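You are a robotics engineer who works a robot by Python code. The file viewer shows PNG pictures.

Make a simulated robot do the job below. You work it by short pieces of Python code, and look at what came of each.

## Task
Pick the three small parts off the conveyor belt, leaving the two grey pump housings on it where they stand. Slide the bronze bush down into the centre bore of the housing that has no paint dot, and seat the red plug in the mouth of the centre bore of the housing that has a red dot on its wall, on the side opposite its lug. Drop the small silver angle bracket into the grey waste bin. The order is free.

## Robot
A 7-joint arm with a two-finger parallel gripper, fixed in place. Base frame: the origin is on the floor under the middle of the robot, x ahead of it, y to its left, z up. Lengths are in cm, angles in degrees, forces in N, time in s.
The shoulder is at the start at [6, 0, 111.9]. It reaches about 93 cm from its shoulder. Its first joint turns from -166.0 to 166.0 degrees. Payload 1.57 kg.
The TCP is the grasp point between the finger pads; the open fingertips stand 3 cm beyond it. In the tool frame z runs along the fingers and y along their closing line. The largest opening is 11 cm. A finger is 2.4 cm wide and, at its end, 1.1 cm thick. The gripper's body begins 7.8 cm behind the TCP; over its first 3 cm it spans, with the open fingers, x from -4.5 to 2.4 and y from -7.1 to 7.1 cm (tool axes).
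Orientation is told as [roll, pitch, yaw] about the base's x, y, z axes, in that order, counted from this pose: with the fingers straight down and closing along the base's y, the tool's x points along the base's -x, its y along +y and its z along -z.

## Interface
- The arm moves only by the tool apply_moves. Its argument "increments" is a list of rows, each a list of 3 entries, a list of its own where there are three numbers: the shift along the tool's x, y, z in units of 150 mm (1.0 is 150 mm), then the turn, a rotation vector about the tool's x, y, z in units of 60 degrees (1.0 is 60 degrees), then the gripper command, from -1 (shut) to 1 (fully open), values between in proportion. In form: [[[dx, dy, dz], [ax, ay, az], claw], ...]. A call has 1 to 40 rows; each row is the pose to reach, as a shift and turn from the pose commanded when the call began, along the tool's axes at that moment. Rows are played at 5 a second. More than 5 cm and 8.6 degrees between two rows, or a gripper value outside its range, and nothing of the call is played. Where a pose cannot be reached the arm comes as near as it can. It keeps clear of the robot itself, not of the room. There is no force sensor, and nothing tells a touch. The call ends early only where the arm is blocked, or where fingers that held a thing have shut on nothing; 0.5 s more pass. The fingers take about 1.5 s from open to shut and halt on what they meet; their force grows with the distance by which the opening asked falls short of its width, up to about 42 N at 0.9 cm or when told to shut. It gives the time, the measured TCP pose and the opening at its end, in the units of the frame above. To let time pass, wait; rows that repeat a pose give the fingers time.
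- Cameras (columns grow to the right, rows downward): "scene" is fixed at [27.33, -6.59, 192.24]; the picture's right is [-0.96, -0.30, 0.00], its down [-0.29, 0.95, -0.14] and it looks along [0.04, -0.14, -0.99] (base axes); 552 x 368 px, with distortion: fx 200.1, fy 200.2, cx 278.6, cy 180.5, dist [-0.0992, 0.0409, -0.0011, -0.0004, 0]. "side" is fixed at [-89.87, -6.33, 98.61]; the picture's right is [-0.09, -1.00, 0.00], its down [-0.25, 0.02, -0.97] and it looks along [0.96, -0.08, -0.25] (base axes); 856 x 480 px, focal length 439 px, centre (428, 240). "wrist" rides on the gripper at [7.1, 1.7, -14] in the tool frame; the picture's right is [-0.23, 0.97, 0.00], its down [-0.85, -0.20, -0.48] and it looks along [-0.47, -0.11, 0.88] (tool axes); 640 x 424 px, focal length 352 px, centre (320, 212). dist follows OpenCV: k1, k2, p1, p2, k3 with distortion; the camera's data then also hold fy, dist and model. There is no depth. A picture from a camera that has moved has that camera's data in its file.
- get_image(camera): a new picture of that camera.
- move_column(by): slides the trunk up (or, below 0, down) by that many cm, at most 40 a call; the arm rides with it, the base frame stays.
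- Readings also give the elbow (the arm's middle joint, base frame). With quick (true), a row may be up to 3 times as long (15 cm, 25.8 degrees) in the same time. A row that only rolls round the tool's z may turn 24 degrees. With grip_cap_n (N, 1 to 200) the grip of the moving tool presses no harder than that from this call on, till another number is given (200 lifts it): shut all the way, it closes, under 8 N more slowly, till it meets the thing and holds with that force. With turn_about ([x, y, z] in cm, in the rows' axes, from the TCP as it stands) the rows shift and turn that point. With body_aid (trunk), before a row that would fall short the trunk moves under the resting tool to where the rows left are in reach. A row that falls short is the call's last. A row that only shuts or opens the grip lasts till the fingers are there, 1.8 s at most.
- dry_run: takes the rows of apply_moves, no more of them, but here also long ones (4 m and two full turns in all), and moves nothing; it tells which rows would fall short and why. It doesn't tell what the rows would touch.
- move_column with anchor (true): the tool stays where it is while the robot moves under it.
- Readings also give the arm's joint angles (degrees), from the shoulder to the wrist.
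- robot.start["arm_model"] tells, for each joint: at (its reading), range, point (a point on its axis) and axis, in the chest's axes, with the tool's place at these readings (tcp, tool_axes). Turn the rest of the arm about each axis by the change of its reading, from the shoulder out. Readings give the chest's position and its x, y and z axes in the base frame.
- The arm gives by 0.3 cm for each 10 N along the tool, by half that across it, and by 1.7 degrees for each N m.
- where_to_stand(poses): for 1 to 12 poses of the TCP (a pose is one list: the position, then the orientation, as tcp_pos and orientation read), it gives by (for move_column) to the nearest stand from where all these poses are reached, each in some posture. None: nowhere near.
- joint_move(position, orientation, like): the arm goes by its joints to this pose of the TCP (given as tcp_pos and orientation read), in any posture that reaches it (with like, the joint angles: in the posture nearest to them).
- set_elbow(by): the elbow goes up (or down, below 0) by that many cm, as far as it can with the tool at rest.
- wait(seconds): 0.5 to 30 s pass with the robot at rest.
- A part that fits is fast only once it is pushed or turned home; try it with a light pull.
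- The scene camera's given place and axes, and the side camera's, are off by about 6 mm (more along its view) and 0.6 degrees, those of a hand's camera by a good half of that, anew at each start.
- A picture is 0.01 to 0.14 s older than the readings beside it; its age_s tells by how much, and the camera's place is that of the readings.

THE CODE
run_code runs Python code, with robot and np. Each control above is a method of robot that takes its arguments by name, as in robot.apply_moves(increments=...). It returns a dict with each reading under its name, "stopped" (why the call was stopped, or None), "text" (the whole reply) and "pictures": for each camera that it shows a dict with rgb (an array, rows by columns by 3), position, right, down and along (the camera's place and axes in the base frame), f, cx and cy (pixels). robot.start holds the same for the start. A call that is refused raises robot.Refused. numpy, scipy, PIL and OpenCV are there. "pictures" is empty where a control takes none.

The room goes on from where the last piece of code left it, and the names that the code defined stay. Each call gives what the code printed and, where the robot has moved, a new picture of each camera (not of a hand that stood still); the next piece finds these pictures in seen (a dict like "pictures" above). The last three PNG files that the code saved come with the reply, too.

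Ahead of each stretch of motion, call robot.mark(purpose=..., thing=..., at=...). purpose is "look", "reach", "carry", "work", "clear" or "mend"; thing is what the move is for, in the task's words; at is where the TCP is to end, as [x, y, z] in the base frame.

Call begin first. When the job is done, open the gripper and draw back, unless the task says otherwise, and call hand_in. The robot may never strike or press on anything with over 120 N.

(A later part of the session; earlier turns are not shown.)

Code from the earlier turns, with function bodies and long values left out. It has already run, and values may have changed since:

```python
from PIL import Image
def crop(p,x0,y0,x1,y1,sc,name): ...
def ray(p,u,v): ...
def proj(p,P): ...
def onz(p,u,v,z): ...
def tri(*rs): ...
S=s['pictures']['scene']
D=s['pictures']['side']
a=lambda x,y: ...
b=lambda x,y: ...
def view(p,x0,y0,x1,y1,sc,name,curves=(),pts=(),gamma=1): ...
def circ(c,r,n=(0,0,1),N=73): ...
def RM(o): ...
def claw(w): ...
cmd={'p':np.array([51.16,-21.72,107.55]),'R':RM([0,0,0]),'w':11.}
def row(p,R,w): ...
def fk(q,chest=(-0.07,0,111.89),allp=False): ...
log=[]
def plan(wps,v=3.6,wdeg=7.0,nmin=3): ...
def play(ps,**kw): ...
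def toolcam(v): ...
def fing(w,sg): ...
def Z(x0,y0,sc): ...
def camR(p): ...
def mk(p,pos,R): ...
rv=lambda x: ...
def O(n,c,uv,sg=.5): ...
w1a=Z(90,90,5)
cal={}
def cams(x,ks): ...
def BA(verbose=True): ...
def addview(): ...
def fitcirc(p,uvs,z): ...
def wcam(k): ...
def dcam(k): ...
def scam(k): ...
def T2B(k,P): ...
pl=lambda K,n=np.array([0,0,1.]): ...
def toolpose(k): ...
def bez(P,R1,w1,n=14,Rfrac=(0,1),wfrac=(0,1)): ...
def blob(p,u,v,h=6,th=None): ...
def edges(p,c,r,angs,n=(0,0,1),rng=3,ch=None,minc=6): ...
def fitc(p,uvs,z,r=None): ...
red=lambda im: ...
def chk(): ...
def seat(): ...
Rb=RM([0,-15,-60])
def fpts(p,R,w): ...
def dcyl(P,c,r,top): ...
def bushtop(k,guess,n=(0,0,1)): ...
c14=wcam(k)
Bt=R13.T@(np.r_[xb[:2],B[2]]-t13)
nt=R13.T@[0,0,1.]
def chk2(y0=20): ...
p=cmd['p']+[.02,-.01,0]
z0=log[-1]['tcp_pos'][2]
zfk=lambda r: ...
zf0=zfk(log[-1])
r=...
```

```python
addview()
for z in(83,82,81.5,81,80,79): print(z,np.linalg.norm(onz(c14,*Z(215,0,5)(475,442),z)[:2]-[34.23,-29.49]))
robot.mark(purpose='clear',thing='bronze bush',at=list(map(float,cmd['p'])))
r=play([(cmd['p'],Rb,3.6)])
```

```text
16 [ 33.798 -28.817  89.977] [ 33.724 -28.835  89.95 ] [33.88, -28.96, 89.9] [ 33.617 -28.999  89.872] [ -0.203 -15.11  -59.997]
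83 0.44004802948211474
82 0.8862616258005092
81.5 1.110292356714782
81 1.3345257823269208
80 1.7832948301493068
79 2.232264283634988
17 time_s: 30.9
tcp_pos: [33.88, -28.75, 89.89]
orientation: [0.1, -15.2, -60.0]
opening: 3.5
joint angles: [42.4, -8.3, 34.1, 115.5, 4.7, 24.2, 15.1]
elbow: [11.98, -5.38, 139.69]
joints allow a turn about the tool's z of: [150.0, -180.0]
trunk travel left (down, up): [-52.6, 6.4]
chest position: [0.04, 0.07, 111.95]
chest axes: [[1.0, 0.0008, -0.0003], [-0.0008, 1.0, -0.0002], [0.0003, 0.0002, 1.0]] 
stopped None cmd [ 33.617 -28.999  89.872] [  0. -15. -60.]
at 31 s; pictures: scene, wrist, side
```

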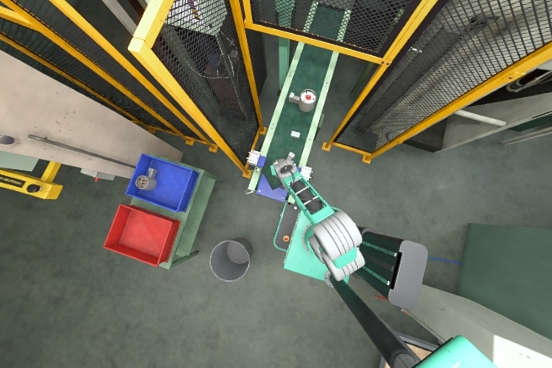

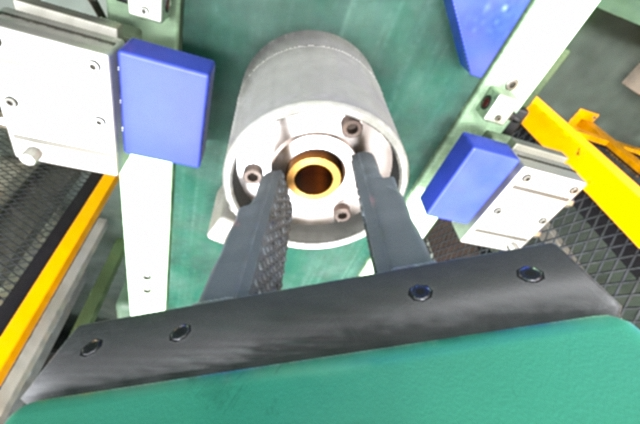

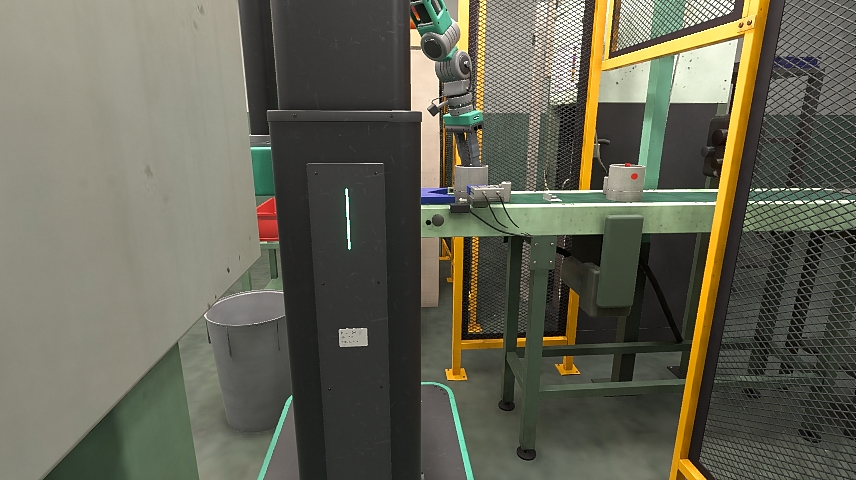

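```python
k=addview();c=wcam(k)
view(c,240,90,400,250,6,'a.png',[circ([34.23,-29.45,z],1.43) for z in(86.2,87.2)])
view(dcam(k),445,140,505,200,13,'c.png',gamma=.8)
c1=cal['C'][1]
for n,q in[('back-left base',(490,115)),('back-right base',(765,192)),('left top',(460,165)),('right top',(755,232)),('front-left',(465,281)),('front-right',(728,351))]:
    print(n,[onz(c1,*w1a(*q),z) for z in(77.8,78.1,79.6)])
view(dcam(14),535,185,575,210,28,'b.png')
```

```text
17 [ 33.934 -28.657  89.904] [ 33.89  -28.674  89.873] [33.88, -28.75, 89.89] [ 33.617 -28.999  89.872] [  0.236 -15.103 -59.978]
back-left base [array([ 29.865, -51.373,  77.8  ]), array([ 29.911, -51.208,  78.1  ]), array([ 30.14 , -50.386,  79.6  ])]
back-right base [array([ 35.083, -51.053,  77.8  ]), array([ 35.08 , -50.891,  78.1  ]), array([ 35.066, -50.084,  79.6  ])]
left top [array([ 29.495, -52.614,  77.8  ]), array([ 29.545, -52.438,  78.1  ]), array([ 29.791, -51.558,  79.6  ])]
right top [array([ 35.116, -51.974,  77.8  ]), array([ 35.113, -51.804,  78.1  ]), array([ 35.097, -50.954,  79.6  ])]
front-left [array([ 29.965, -55.147,  77.8  ]), array([ 30.01 , -54.947,  78.1  ]), array([ 30.234, -53.949,  79.6  ])]
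front-right [array([ 35.276, -54.877,  77.8  ]), array([ 35.271, -54.68 ,  78.1  ]), array([ 35.248, -53.694,  79.6  ])]
at 31 s; pictures: a.png, c.png, b.png
```

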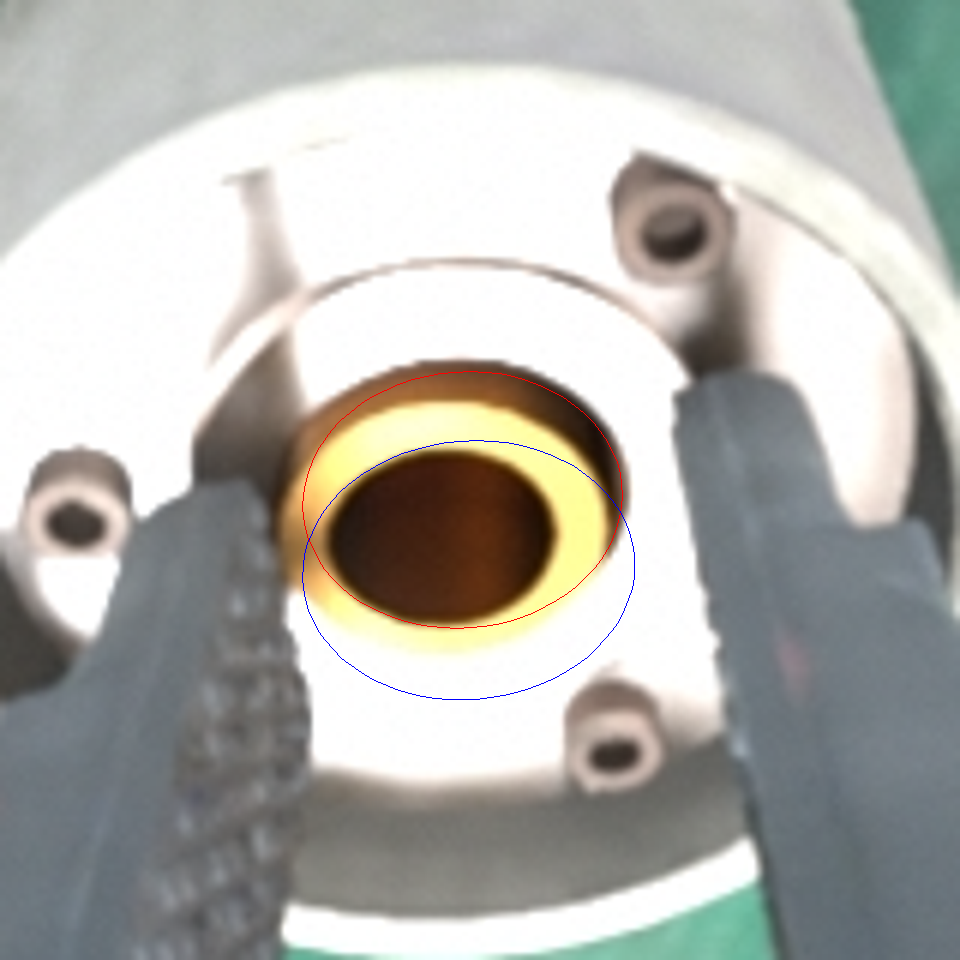

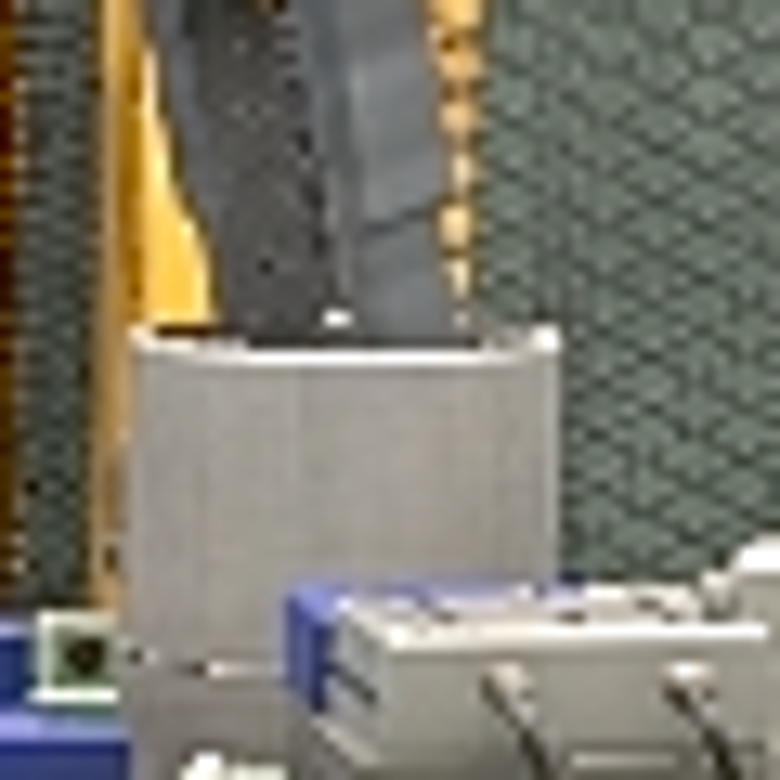

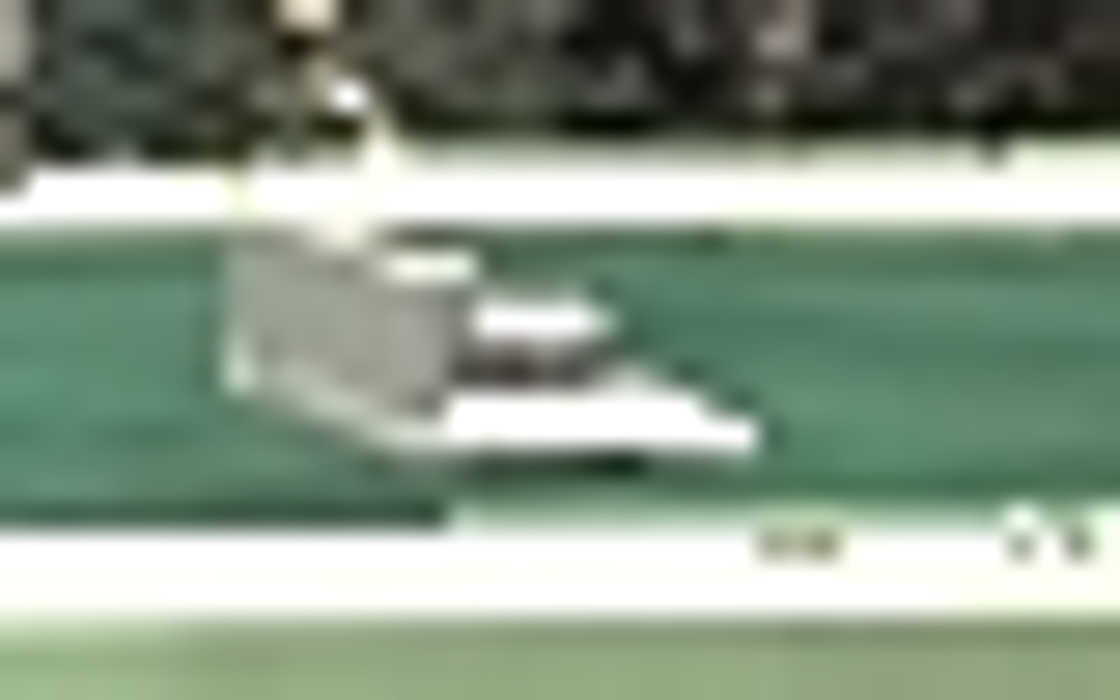

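```python
Rk=RM([0,0,-87]);pk=np.array([32.52,-52.05,81.1])+[-.08,-.2,-.1]
p0=cmd['p'].copy();first=(p0+.25*Rb[:,1]+[0,0,.3],Rb,3.6)
ps=plan(bez([p0+.6*Rb[:,1]+[0,0,8],p0+[0,-8,6.5],pk+[0,0,12],pk+[0,0,7],pk],Rk,7.4,n=30,Rfrac=(.15,.75),wfrac=(.15,.5)),v=3,wdeg=6)
ps=[first]+[(q[0]+.2*Rb[:,1]*(i<2),q[1],q[2]) for i,q in enumerate(ps)]
lug=onz(c14,*Z(215,0,5)(146,857),83.5);print('lug',lug)
for q in ps:
    P=fpts(*q);print(q[0],round(q[2],1),round(dcyl(P,[34.23,-29.45],4.8,87.6),1),round(dcyl(P,lug,2.3,83.8),1))
assert all(dcyl(fpts(*q),[34.23,-29.45],4.8,87.6)>1 and dcyl(fpts(*q),lug,2.3,83.8)>1.5 for q in ps[2:])
robot.mark(purpose='reach',thing='small silver angle bracket',at=list(map(float,pk)))
r=play(ps)
```

```text
lug [ 30.868 -38.708  83.5  ]
[ 33.834 -28.874  90.172] 3.6 -0.6 5.9
[ 33.849 -28.933  90.828] 3.6 0.0 6.3
[ 33.938 -29.423  92.66 ] 3.6 1.9 7.5
[ 33.768 -31.622  94.515] 4.0 3.7 8.2
[ 33.65  -34.423  95.07 ] 5.0 4.3 8.1
[ 33.489 -37.286  94.952] 5.8 4.5 7.9
[ 33.31  -40.108  94.444] 6.6 5.7 7.5
[ 33.125 -42.859  93.634] 7.3 7.7 7.0
[ 32.939 -45.503  92.527] 7.4 9.9 7.2
[ 32.761 -47.962  91.054] 7.4 12.3 7.8
[ 32.604 -50.076  89.125] 7.4 14.5 8.7
[ 32.495 -51.532  86.667] 7.4 16.0 9.7
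[ 32.447 -52.153  83.872] 7.4 16.6 10.3
[ 32.44  -52.245  81.958] 7.4 16.7 10.4
[ 32.44 -52.25  81.  ] 7.4 16.7 10.4
18 time_s: 34.3
tcp_pos: [32.27, -52.28, 81.02]
orientation: [0.0, 0.1, -87.1]
opening: 7.31
joint angles: [63.2, 46.1, 21.7, 60.5, 0.0, 51.9, 23.8]
elbow: [18.31, -23.96, 125.33]
joints allow a turn about the tool's z of: [140.0, -190.0]
trunk travel left (down, up): [-52.6, 6.4]
chest position: [-0.02, 0.07, 111.96]
chest axes: [[1.0, 0.0, 0.0002], [0.0, 1.0, -0.0002], [-0.0002, 0.0002, 1.0]] 
stopped None cmd [ 32.44 -52.25  81.  ] [  0.   0. -87.]
at 34 s; pictures: scene, wrist, side
```

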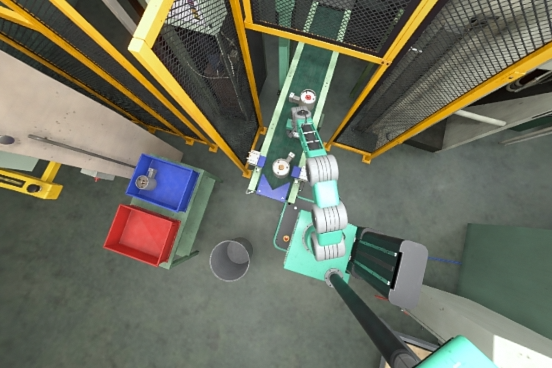

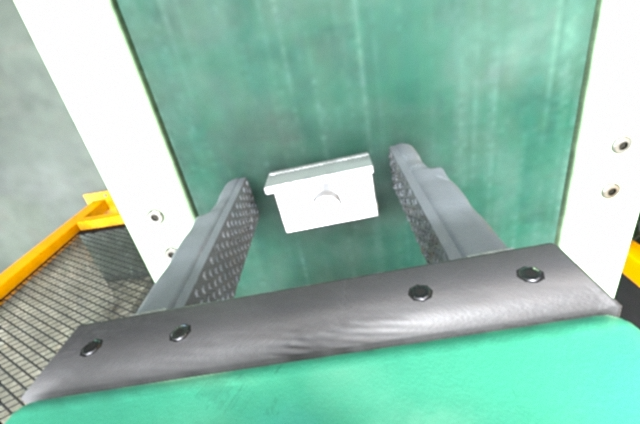

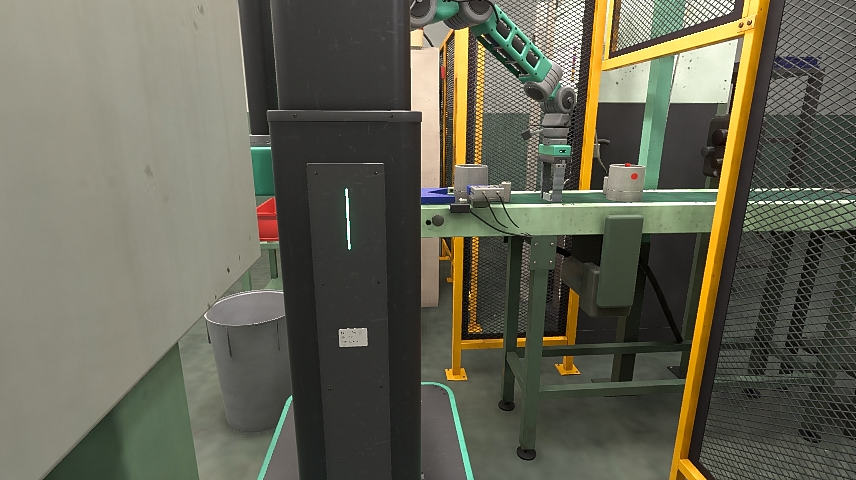

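```python
k=addview();c=wcam(k);t,R=toolpose(k)
for q,z in[((270,173),77.8),((369,153),77.8),((264,190),79.7),((374,168),79.7),((286,232),78.1),((378,215),78.1)]: print(R.T@(onz(c,*q,z)-t))
view(c,220,125,430,265,5,'a.png',[T2B(k,fing(r['opening'],sg)) for sg in(-1,1)])
Sc=scam(k);Dc=dcam(k)
bz=Z(100,100,4);binpx=[bz(*q) for q in[(440,645),(599,640),(520,562),(520,724),(463,585),(575,700)]]
for z in(36,38,40,42): print(z,fitcirc(Sc,binpx,z))
xb_,_=fitcirc(Sc,binpx,39)
view(Dc,180,270,320,440,5,'b.png',[circ([*xb_[:2],39],xb_[2])])
view(Sc,100,100,380,320,4,'c.png',[circ([*xb_[:2],39],xb_[2])])
for z in(50,60,70): print('cart',z,[onz(Sc,*bz(*q),z) for q in[(415,280),(275,678),(320,485),(232,665)]])
for z in(75,68,62,58,54):
    for tl in(0,10):
        print(z,tl,robot.dry_run(increments=[row([36,-40,98],RM([0,0,-70]),0),row([45,0,95],RM([0,0,-20]),0),row([xb_[0]-1.5,xb_[1]-1.5,z],RM([0,-tl,15]),0)])['text'][:90])
```

```text
18 [ 32.357 -52.083  81.003] [ 32.32  -52.071  80.951] [32.27, -52.28, 81.02] [ 32.44 -52.25  81.  ] [ -0.039   0.073 -87.039]
[ 0.98  -2.447  3.206]
[0.922 2.73  3.202]
[ 0.913 -2.51   1.306]
[0.869 2.724 1.302]
[-2.502 -2.521  2.902]
[-2.549  2.637  2.898]
36 (array([53.01 , 40.592, 15.228]), np.float64(0.14737818220749865))
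38 (array([52.683, 39.987, 15.033]), np.float64(0.1454921555725761))
40 (array([52.356, 39.382, 14.838]), np.float64(0.14360612883850088))
42 (array([52.029, 38.777, 14.643]), np.float64(0.1417201023968495))
cart 50 [array([ 90.249, -18.291,  50.   ]), array([89.978, 56.309, 50.   ]), array([93.924, 22.114, 50.   ]), array([98.24, 56.84, 50.  ])]
cart 60 [array([ 85.835, -17.475,  60.   ]), array([85.584, 51.882, 60.   ]), array([89.253, 20.091, 60.   ]), array([93.265, 52.375, 60.   ])]
cart 70 [array([ 81.422, -16.659,  70.   ]), array([81.189, 47.455, 70.   ]), array([84.581, 18.067, 70.   ]), array([88.29 , 47.911, 70.   ])]
75 0 every row is in reach
75 10 every row is in reach
68 0 every row is in reach
68 10 every row is in reach
62 0 every row is in reach
62 10 every row is in reach
58 0 every row is in reach
58 10 every row is in reach
54 0 every row is in reach
54 10 every row is in reach
at 34 s; pictures: scene, wrist, side, a.png, b.png, c.png
```

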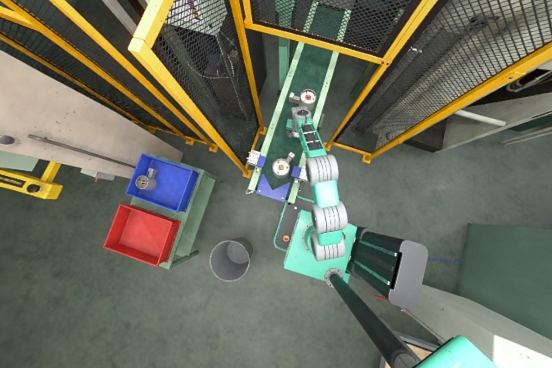

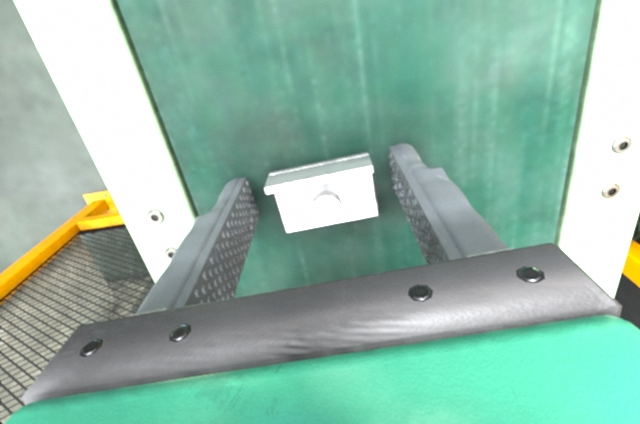

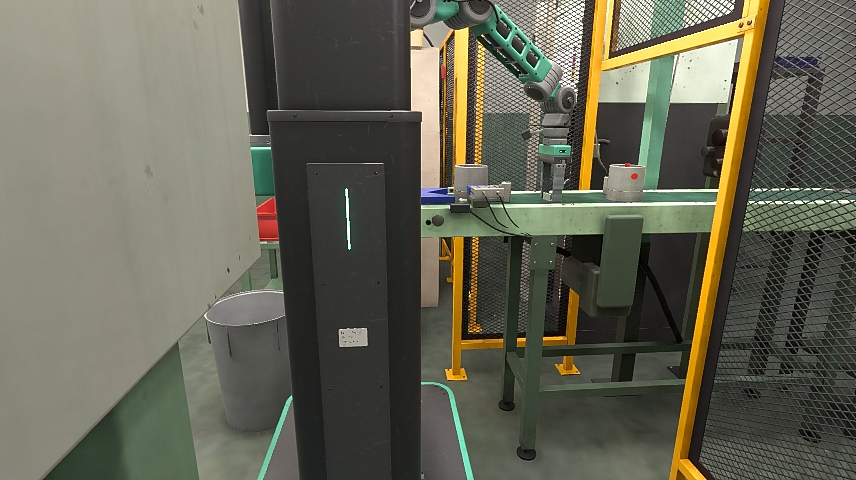

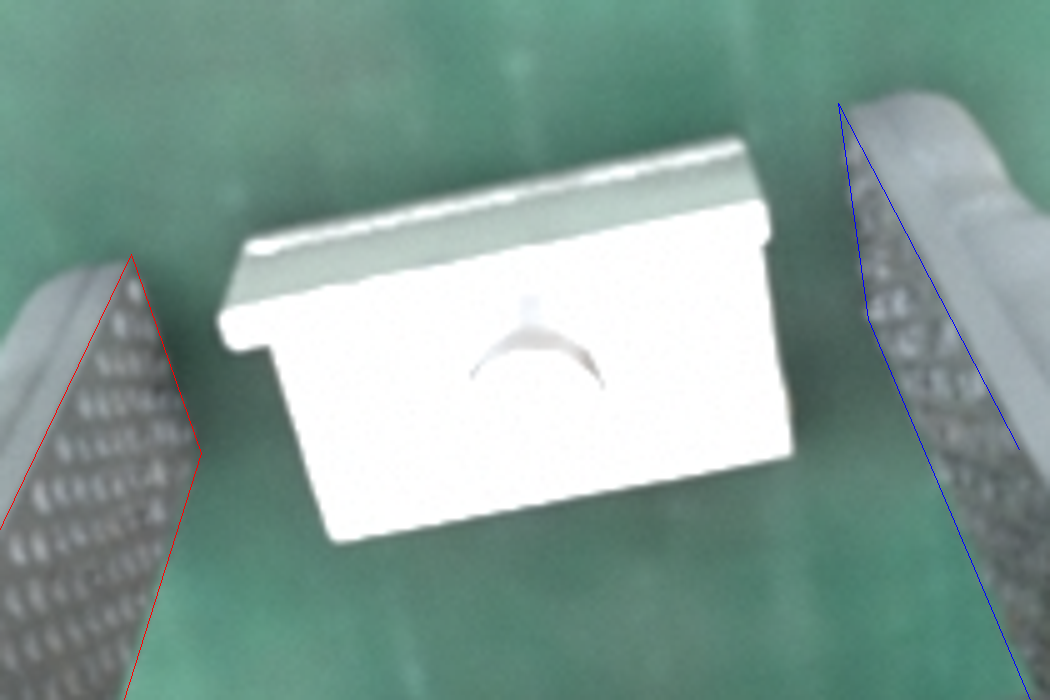

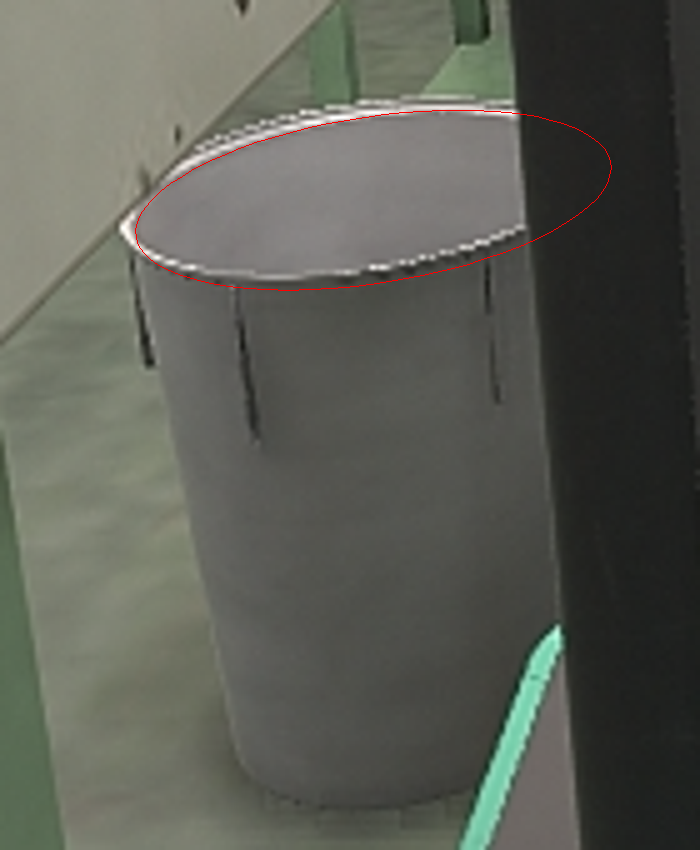

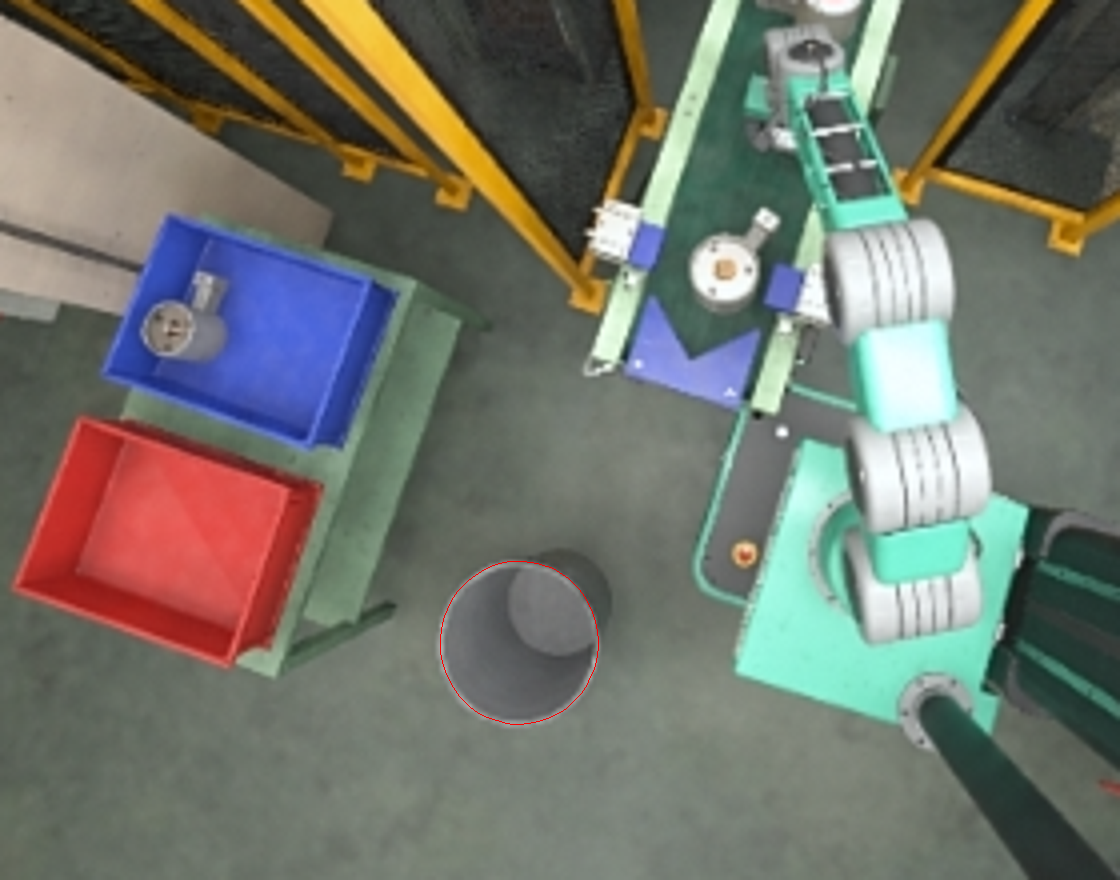

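```python
r=play([(cmd['p'],cmd['R'],0)],grip_cap_n=22)
```

```text
19 time_s: 36.0
tcp_pos: [32.28, -52.28, 81.02]
orientation: [0.0, -0.1, -87.1]
opening: 5.14
joint angles: [63.1, 45.9, 21.8, 60.7, 0.1, 51.6, 23.9]
elbow: [18.31, -23.96, 125.33]
joints allow a turn about the tool's z of: [140.0, -190.0]
trunk travel left (down, up): [-52.6, 6.4]
chest position: [-0.02, 0.05, 111.95]
chest axes: [[1.0, -0.0002, 0.0002], [0.0002, 1.0, -0.0001], [-0.0002, 0.0001, 1.0]] 
stopped None cmd [ 32.44 -52.25  81.  ] [  0.   0. -87.]
at 36 s; pictures: scene, wrist, side
```

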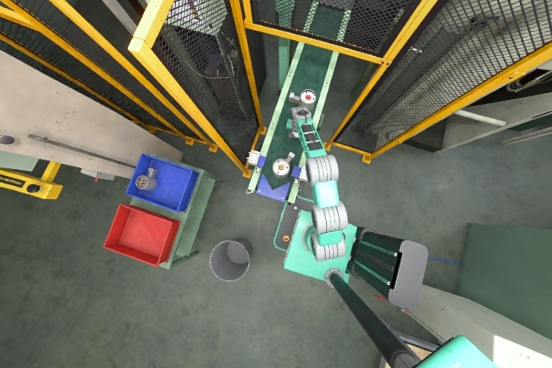

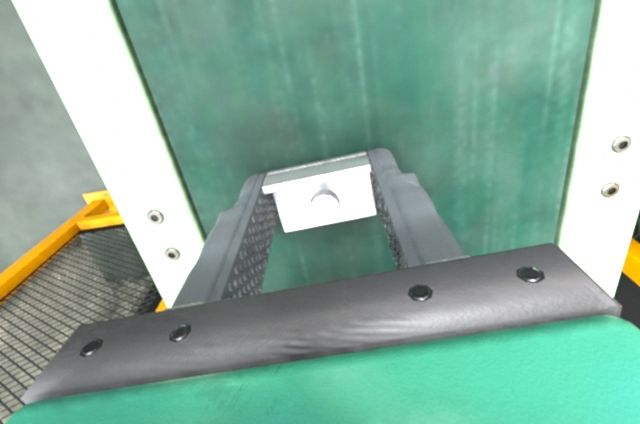

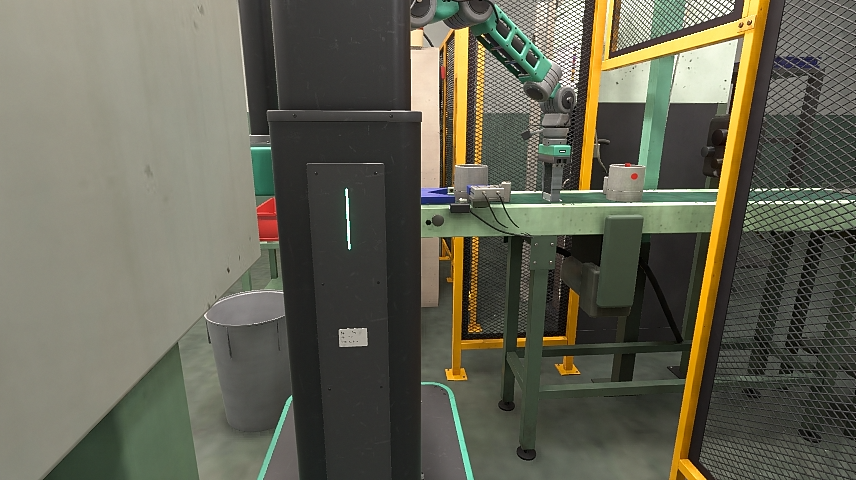

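```python
p0=cmd['p'].copy();Rw=RM([0,-12,25]);pw=np.array([51.0,39.0,56])
ps=plan(bez([p0+[0,0,24],[44,-32,102],[52,10,98],[51,38,85],pw],Rw,0,n=50,Rfrac=(.08,.95)),v=4.2)
print(len(ps))
def dbox(P,lo,hi): return np.linalg.norm(np.clip(np.maximum(np.array(lo)-P,P-np.array(hi)),0,None),axis=1).min()
cl=np.array([[dcyl(fpts(q[0],q[1],5.2),[34.23,-29.45],4.8,87.6),dcyl(fpts(q[0],q[1],5.2),lug,2.3,83.8),dbox(fpts(q[0],q[1],5.2),[15,-36,0],[56,-10,84])] for q in ps]);print(cl.min(0))
dr=robot.dry_run(increments=[row(*q) for q in ps])['text'];print(dr)
assert cl.min()>4 and 'short' not in dr and len(ps)<=40
robot.mark(purpose='carry',thing='small silver angle bracket',at=list(map(float,pw)))
r=play(ps)
```

```text
32
[7.806 9.099 8.467]
every row is in reach
20 time_s: 42.9
tcp_pos: [51.07, 38.93, 56.1]
orientation: [0.0, -12.2, 25.1]
opening: 5.14
joint angles: [-42.8, 79.5, 23.9, 40.2, 4.0, 24.8, 15.6]
elbow: [27.83, 20.11, 107.58]
joints allow a turn about the tool's z of: [150.0, -180.0]
trunk travel left (down, up): [-52.6, 6.4]
chest position: [-0.0, 0.07, 111.95]
chest axes: [[1.0, 0.0, 0.0], [0.0, 1.0, -0.0002], [0.0, 0.0002, 1.0]] 
stopped None cmd [51. 39. 56.] [ -0. -12.  25.]
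at 43 s; pictures: scene, wrist, side
```

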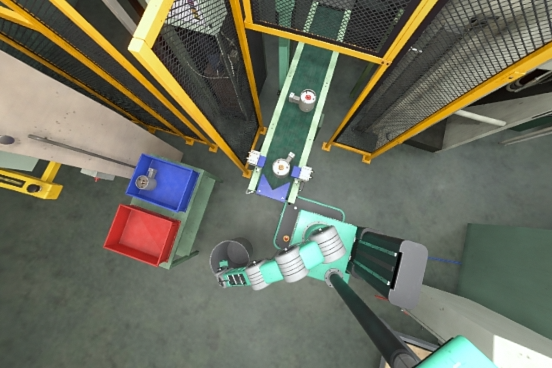

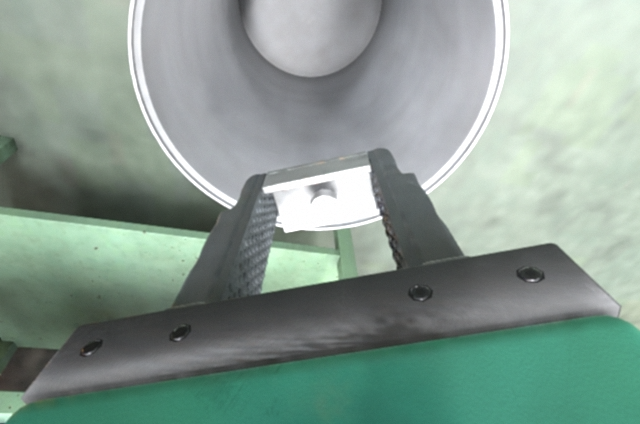

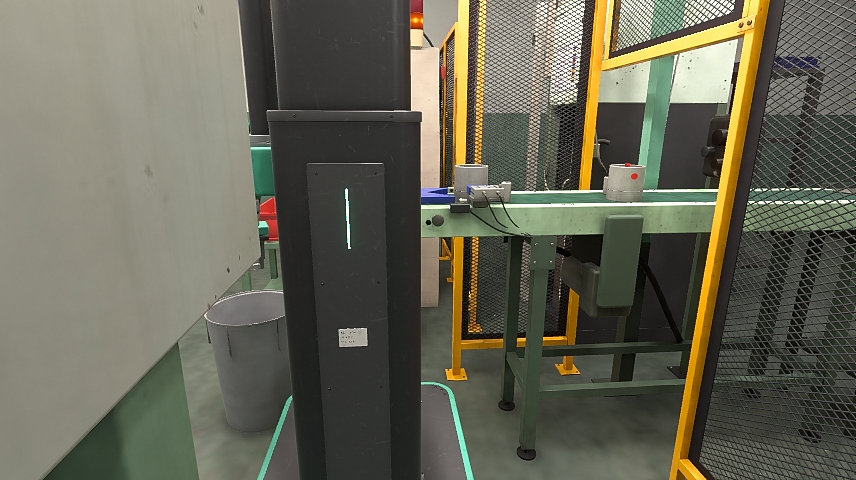

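```python
k=addview();x,res=fitcirc(wcam(k),[(128,40),(150,128),(200,190),(325,230),(450,178),(495,108),(510,30)],40);br=T2B(k,[-.7,0,2.7]);print(x,res,br)
assert np.linalg.norm(br[:2]-x[:2])<4
robot.mark(purpose='clear',thing='small silver angle bracket',at=[47.5,37,73])
r=play([(cmd['p'],cmd['R'],11)])
r=play(plan([([47.5,37,73],RM([0,0,25]),11)]))
```

```text
19 [51.114 38.983 56.243] [51.086 38.992 56.228] [51.07, 38.93, 56.1] [51. 39. 56.] [ -0.001 -12.144  25.133]
[52.741 40.307 14.962] 0.18357913248982882 [52.248 39.515 53.75 ]
21 time_s: 44.3
tcp_pos: [51.04, 38.83, 56.13]
orientation: [0.0, -12.2, 25.1]
opening: 11.0
joint angles: [-42.8, 79.4, 24.0, 40.4, 4.0, 24.6, 15.7]
elbow: [27.83, 20.11, 107.58]
joints allow a turn about the tool's z of: [150.0, -180.0]
trunk travel left (down, up): [-52.6, 6.4]
chest position: [-0.0, 0.07, 111.95]
chest axes: [[1.0, 0.0, 0.0], [0.0, 1.0, -0.0002], [0.0, 0.0002, 1.0]] 
stopped None cmd [51. 39. 56.] [ -0. -12.  25.]
22 time_s: 46.3
tcp_pos: [47.4, 37.38, 73.13]
orientation: [-0.1, -0.2, 25.1]
opening: 11.0
joint angles: [-42.0, 49.2, 27.1, 61.1, 0.1, 42.4, 16.8]
elbow: [26.7, 18.67, 121.94]
joints allow a turn about the tool's z of: [150.0, -180.0]
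trunk travel left (down, up): [-52.6, 6.4]
chest position: [-0.0, 0.06, 111.95]
chest axes: [[1.0, 0.0, 0.0], [0.0, 1.0, -0.0001], [0.0, 0.0001, 1.0]] 
stopped None cmd [47.5 37.  73. ] [ 0.  0. 25.]
at 46 s; pictures: scene, wrist, side
```

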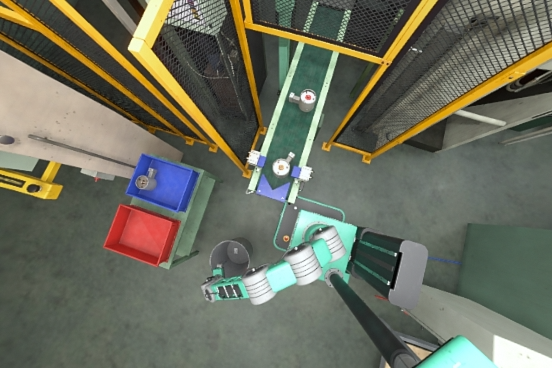

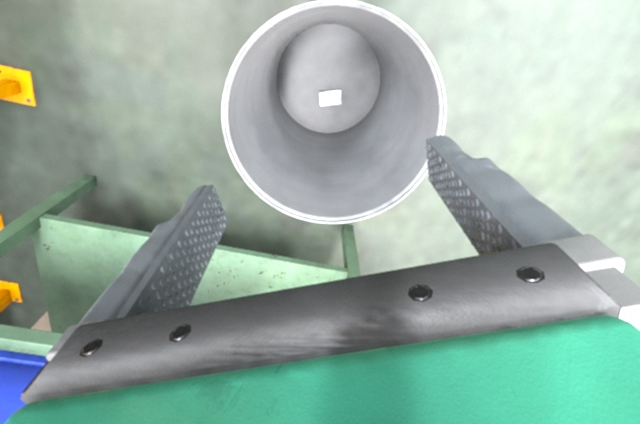

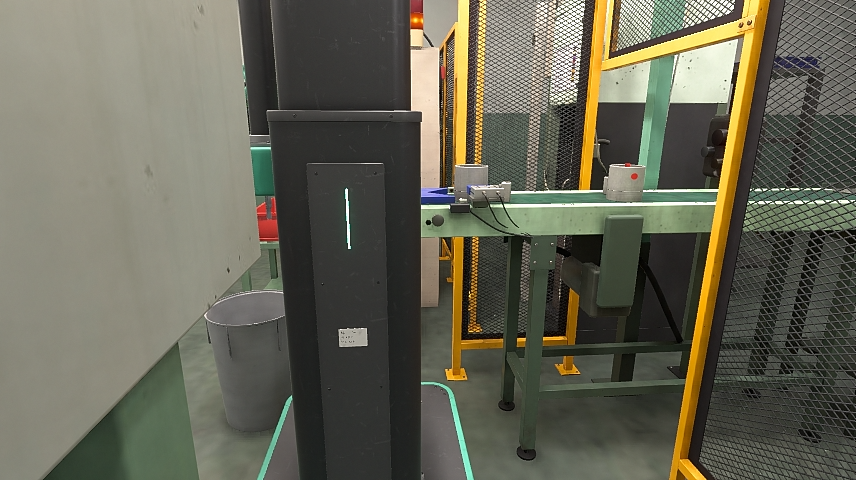

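```python
def pair(A,B_,box,sc,name,vert=False):
    ims=[np.array(Image.fromarray(q['rgb']).crop(box).resize(((box[2]-box[0])*sc,(box[3]-box[1])*sc),Image.BICUBIC)) for q in(A,B_)]
    Image.fromarray(np.concatenate(ims,0 if vert else 1)).save(name)
pair(S,seen['scene'],(260,80,330,190),9,'a.png');pair(D,seen['side'],(440,150,660,215),6,'b.png',True)
view(seen['wrist'],180,0,460,200,4,'c.png')
```

```text
at 46 s; pictures: a.png, b.png, c.png
```

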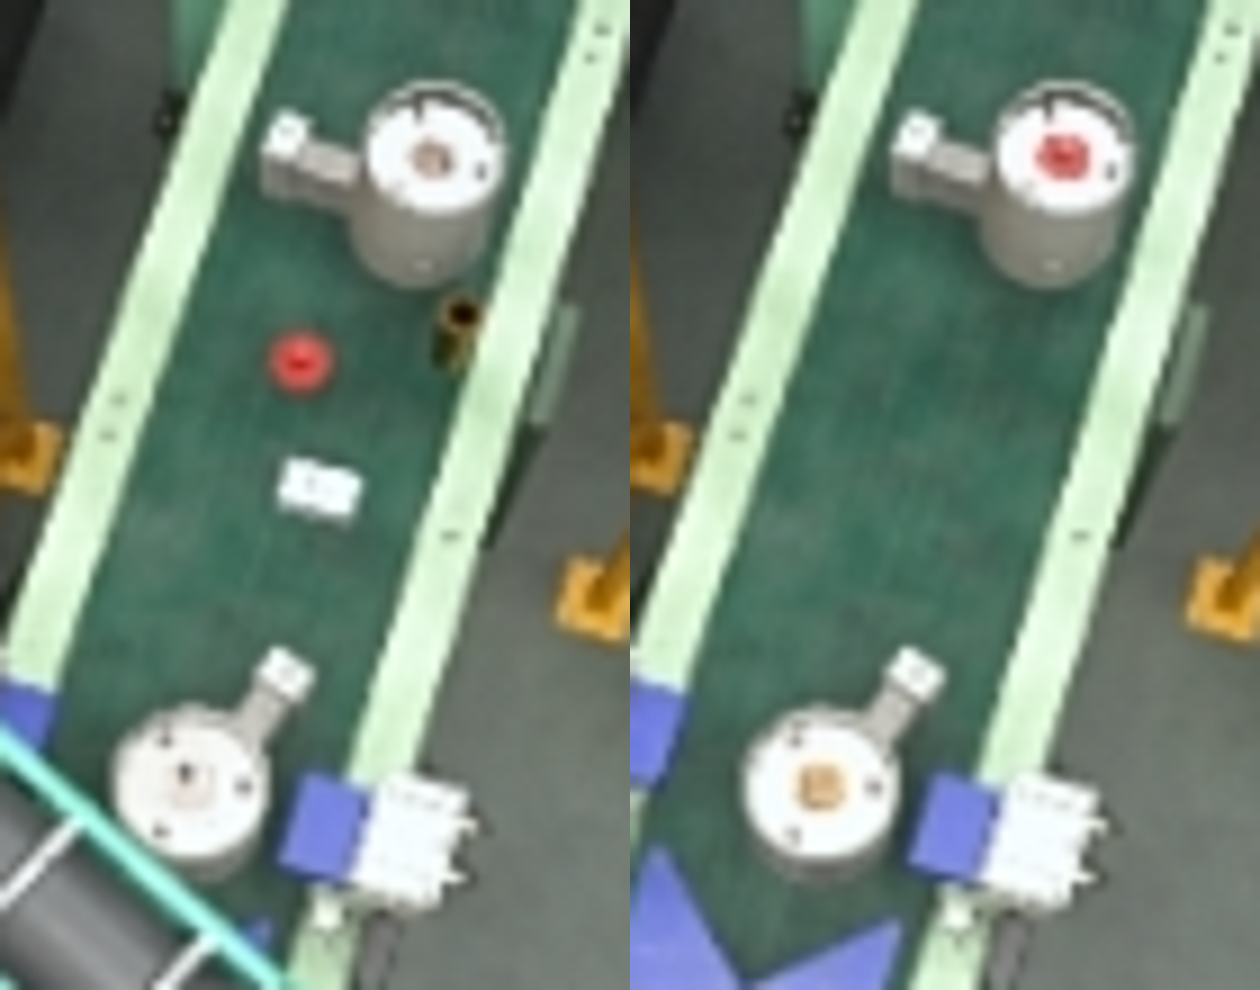

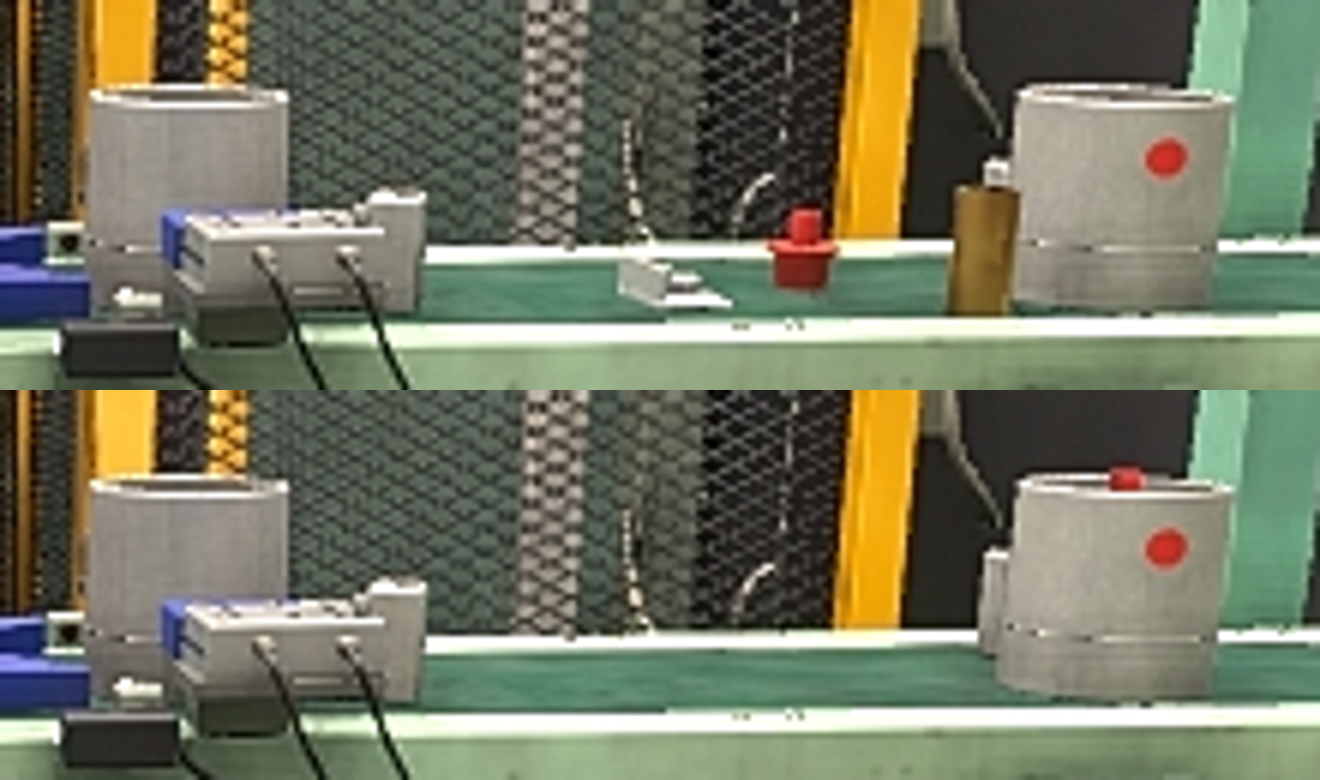

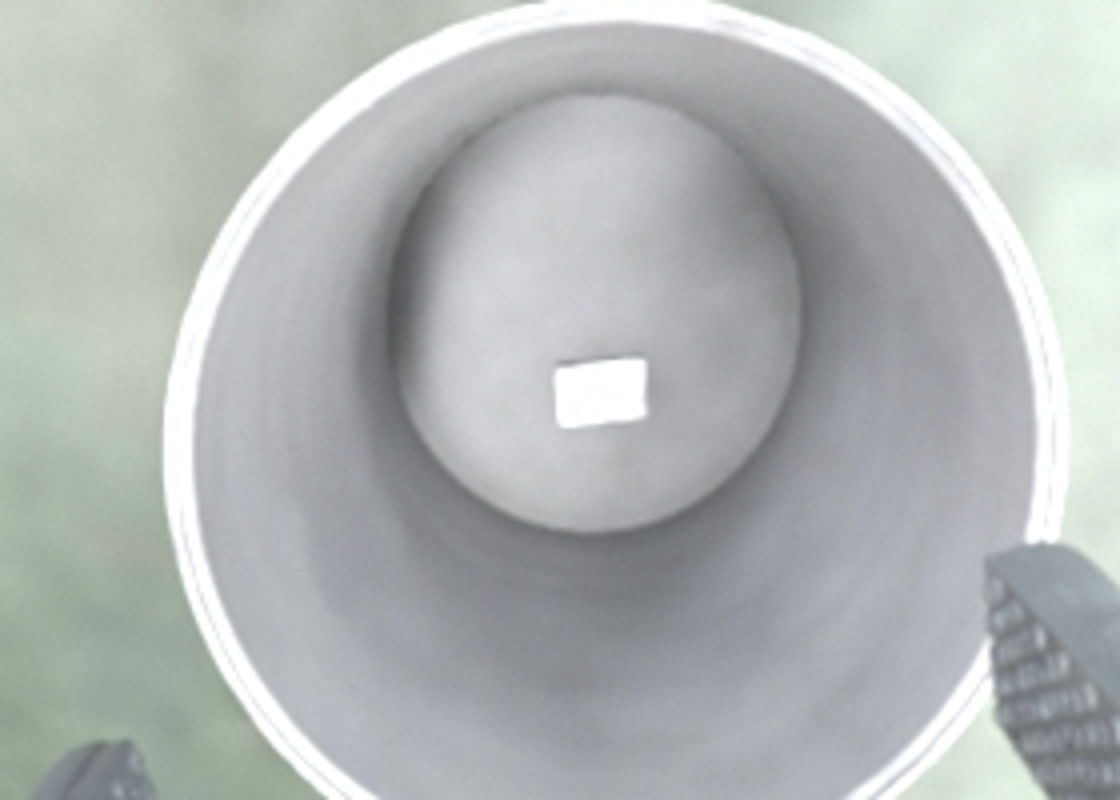

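Request:
hand_in()

```text
Handed in.
```

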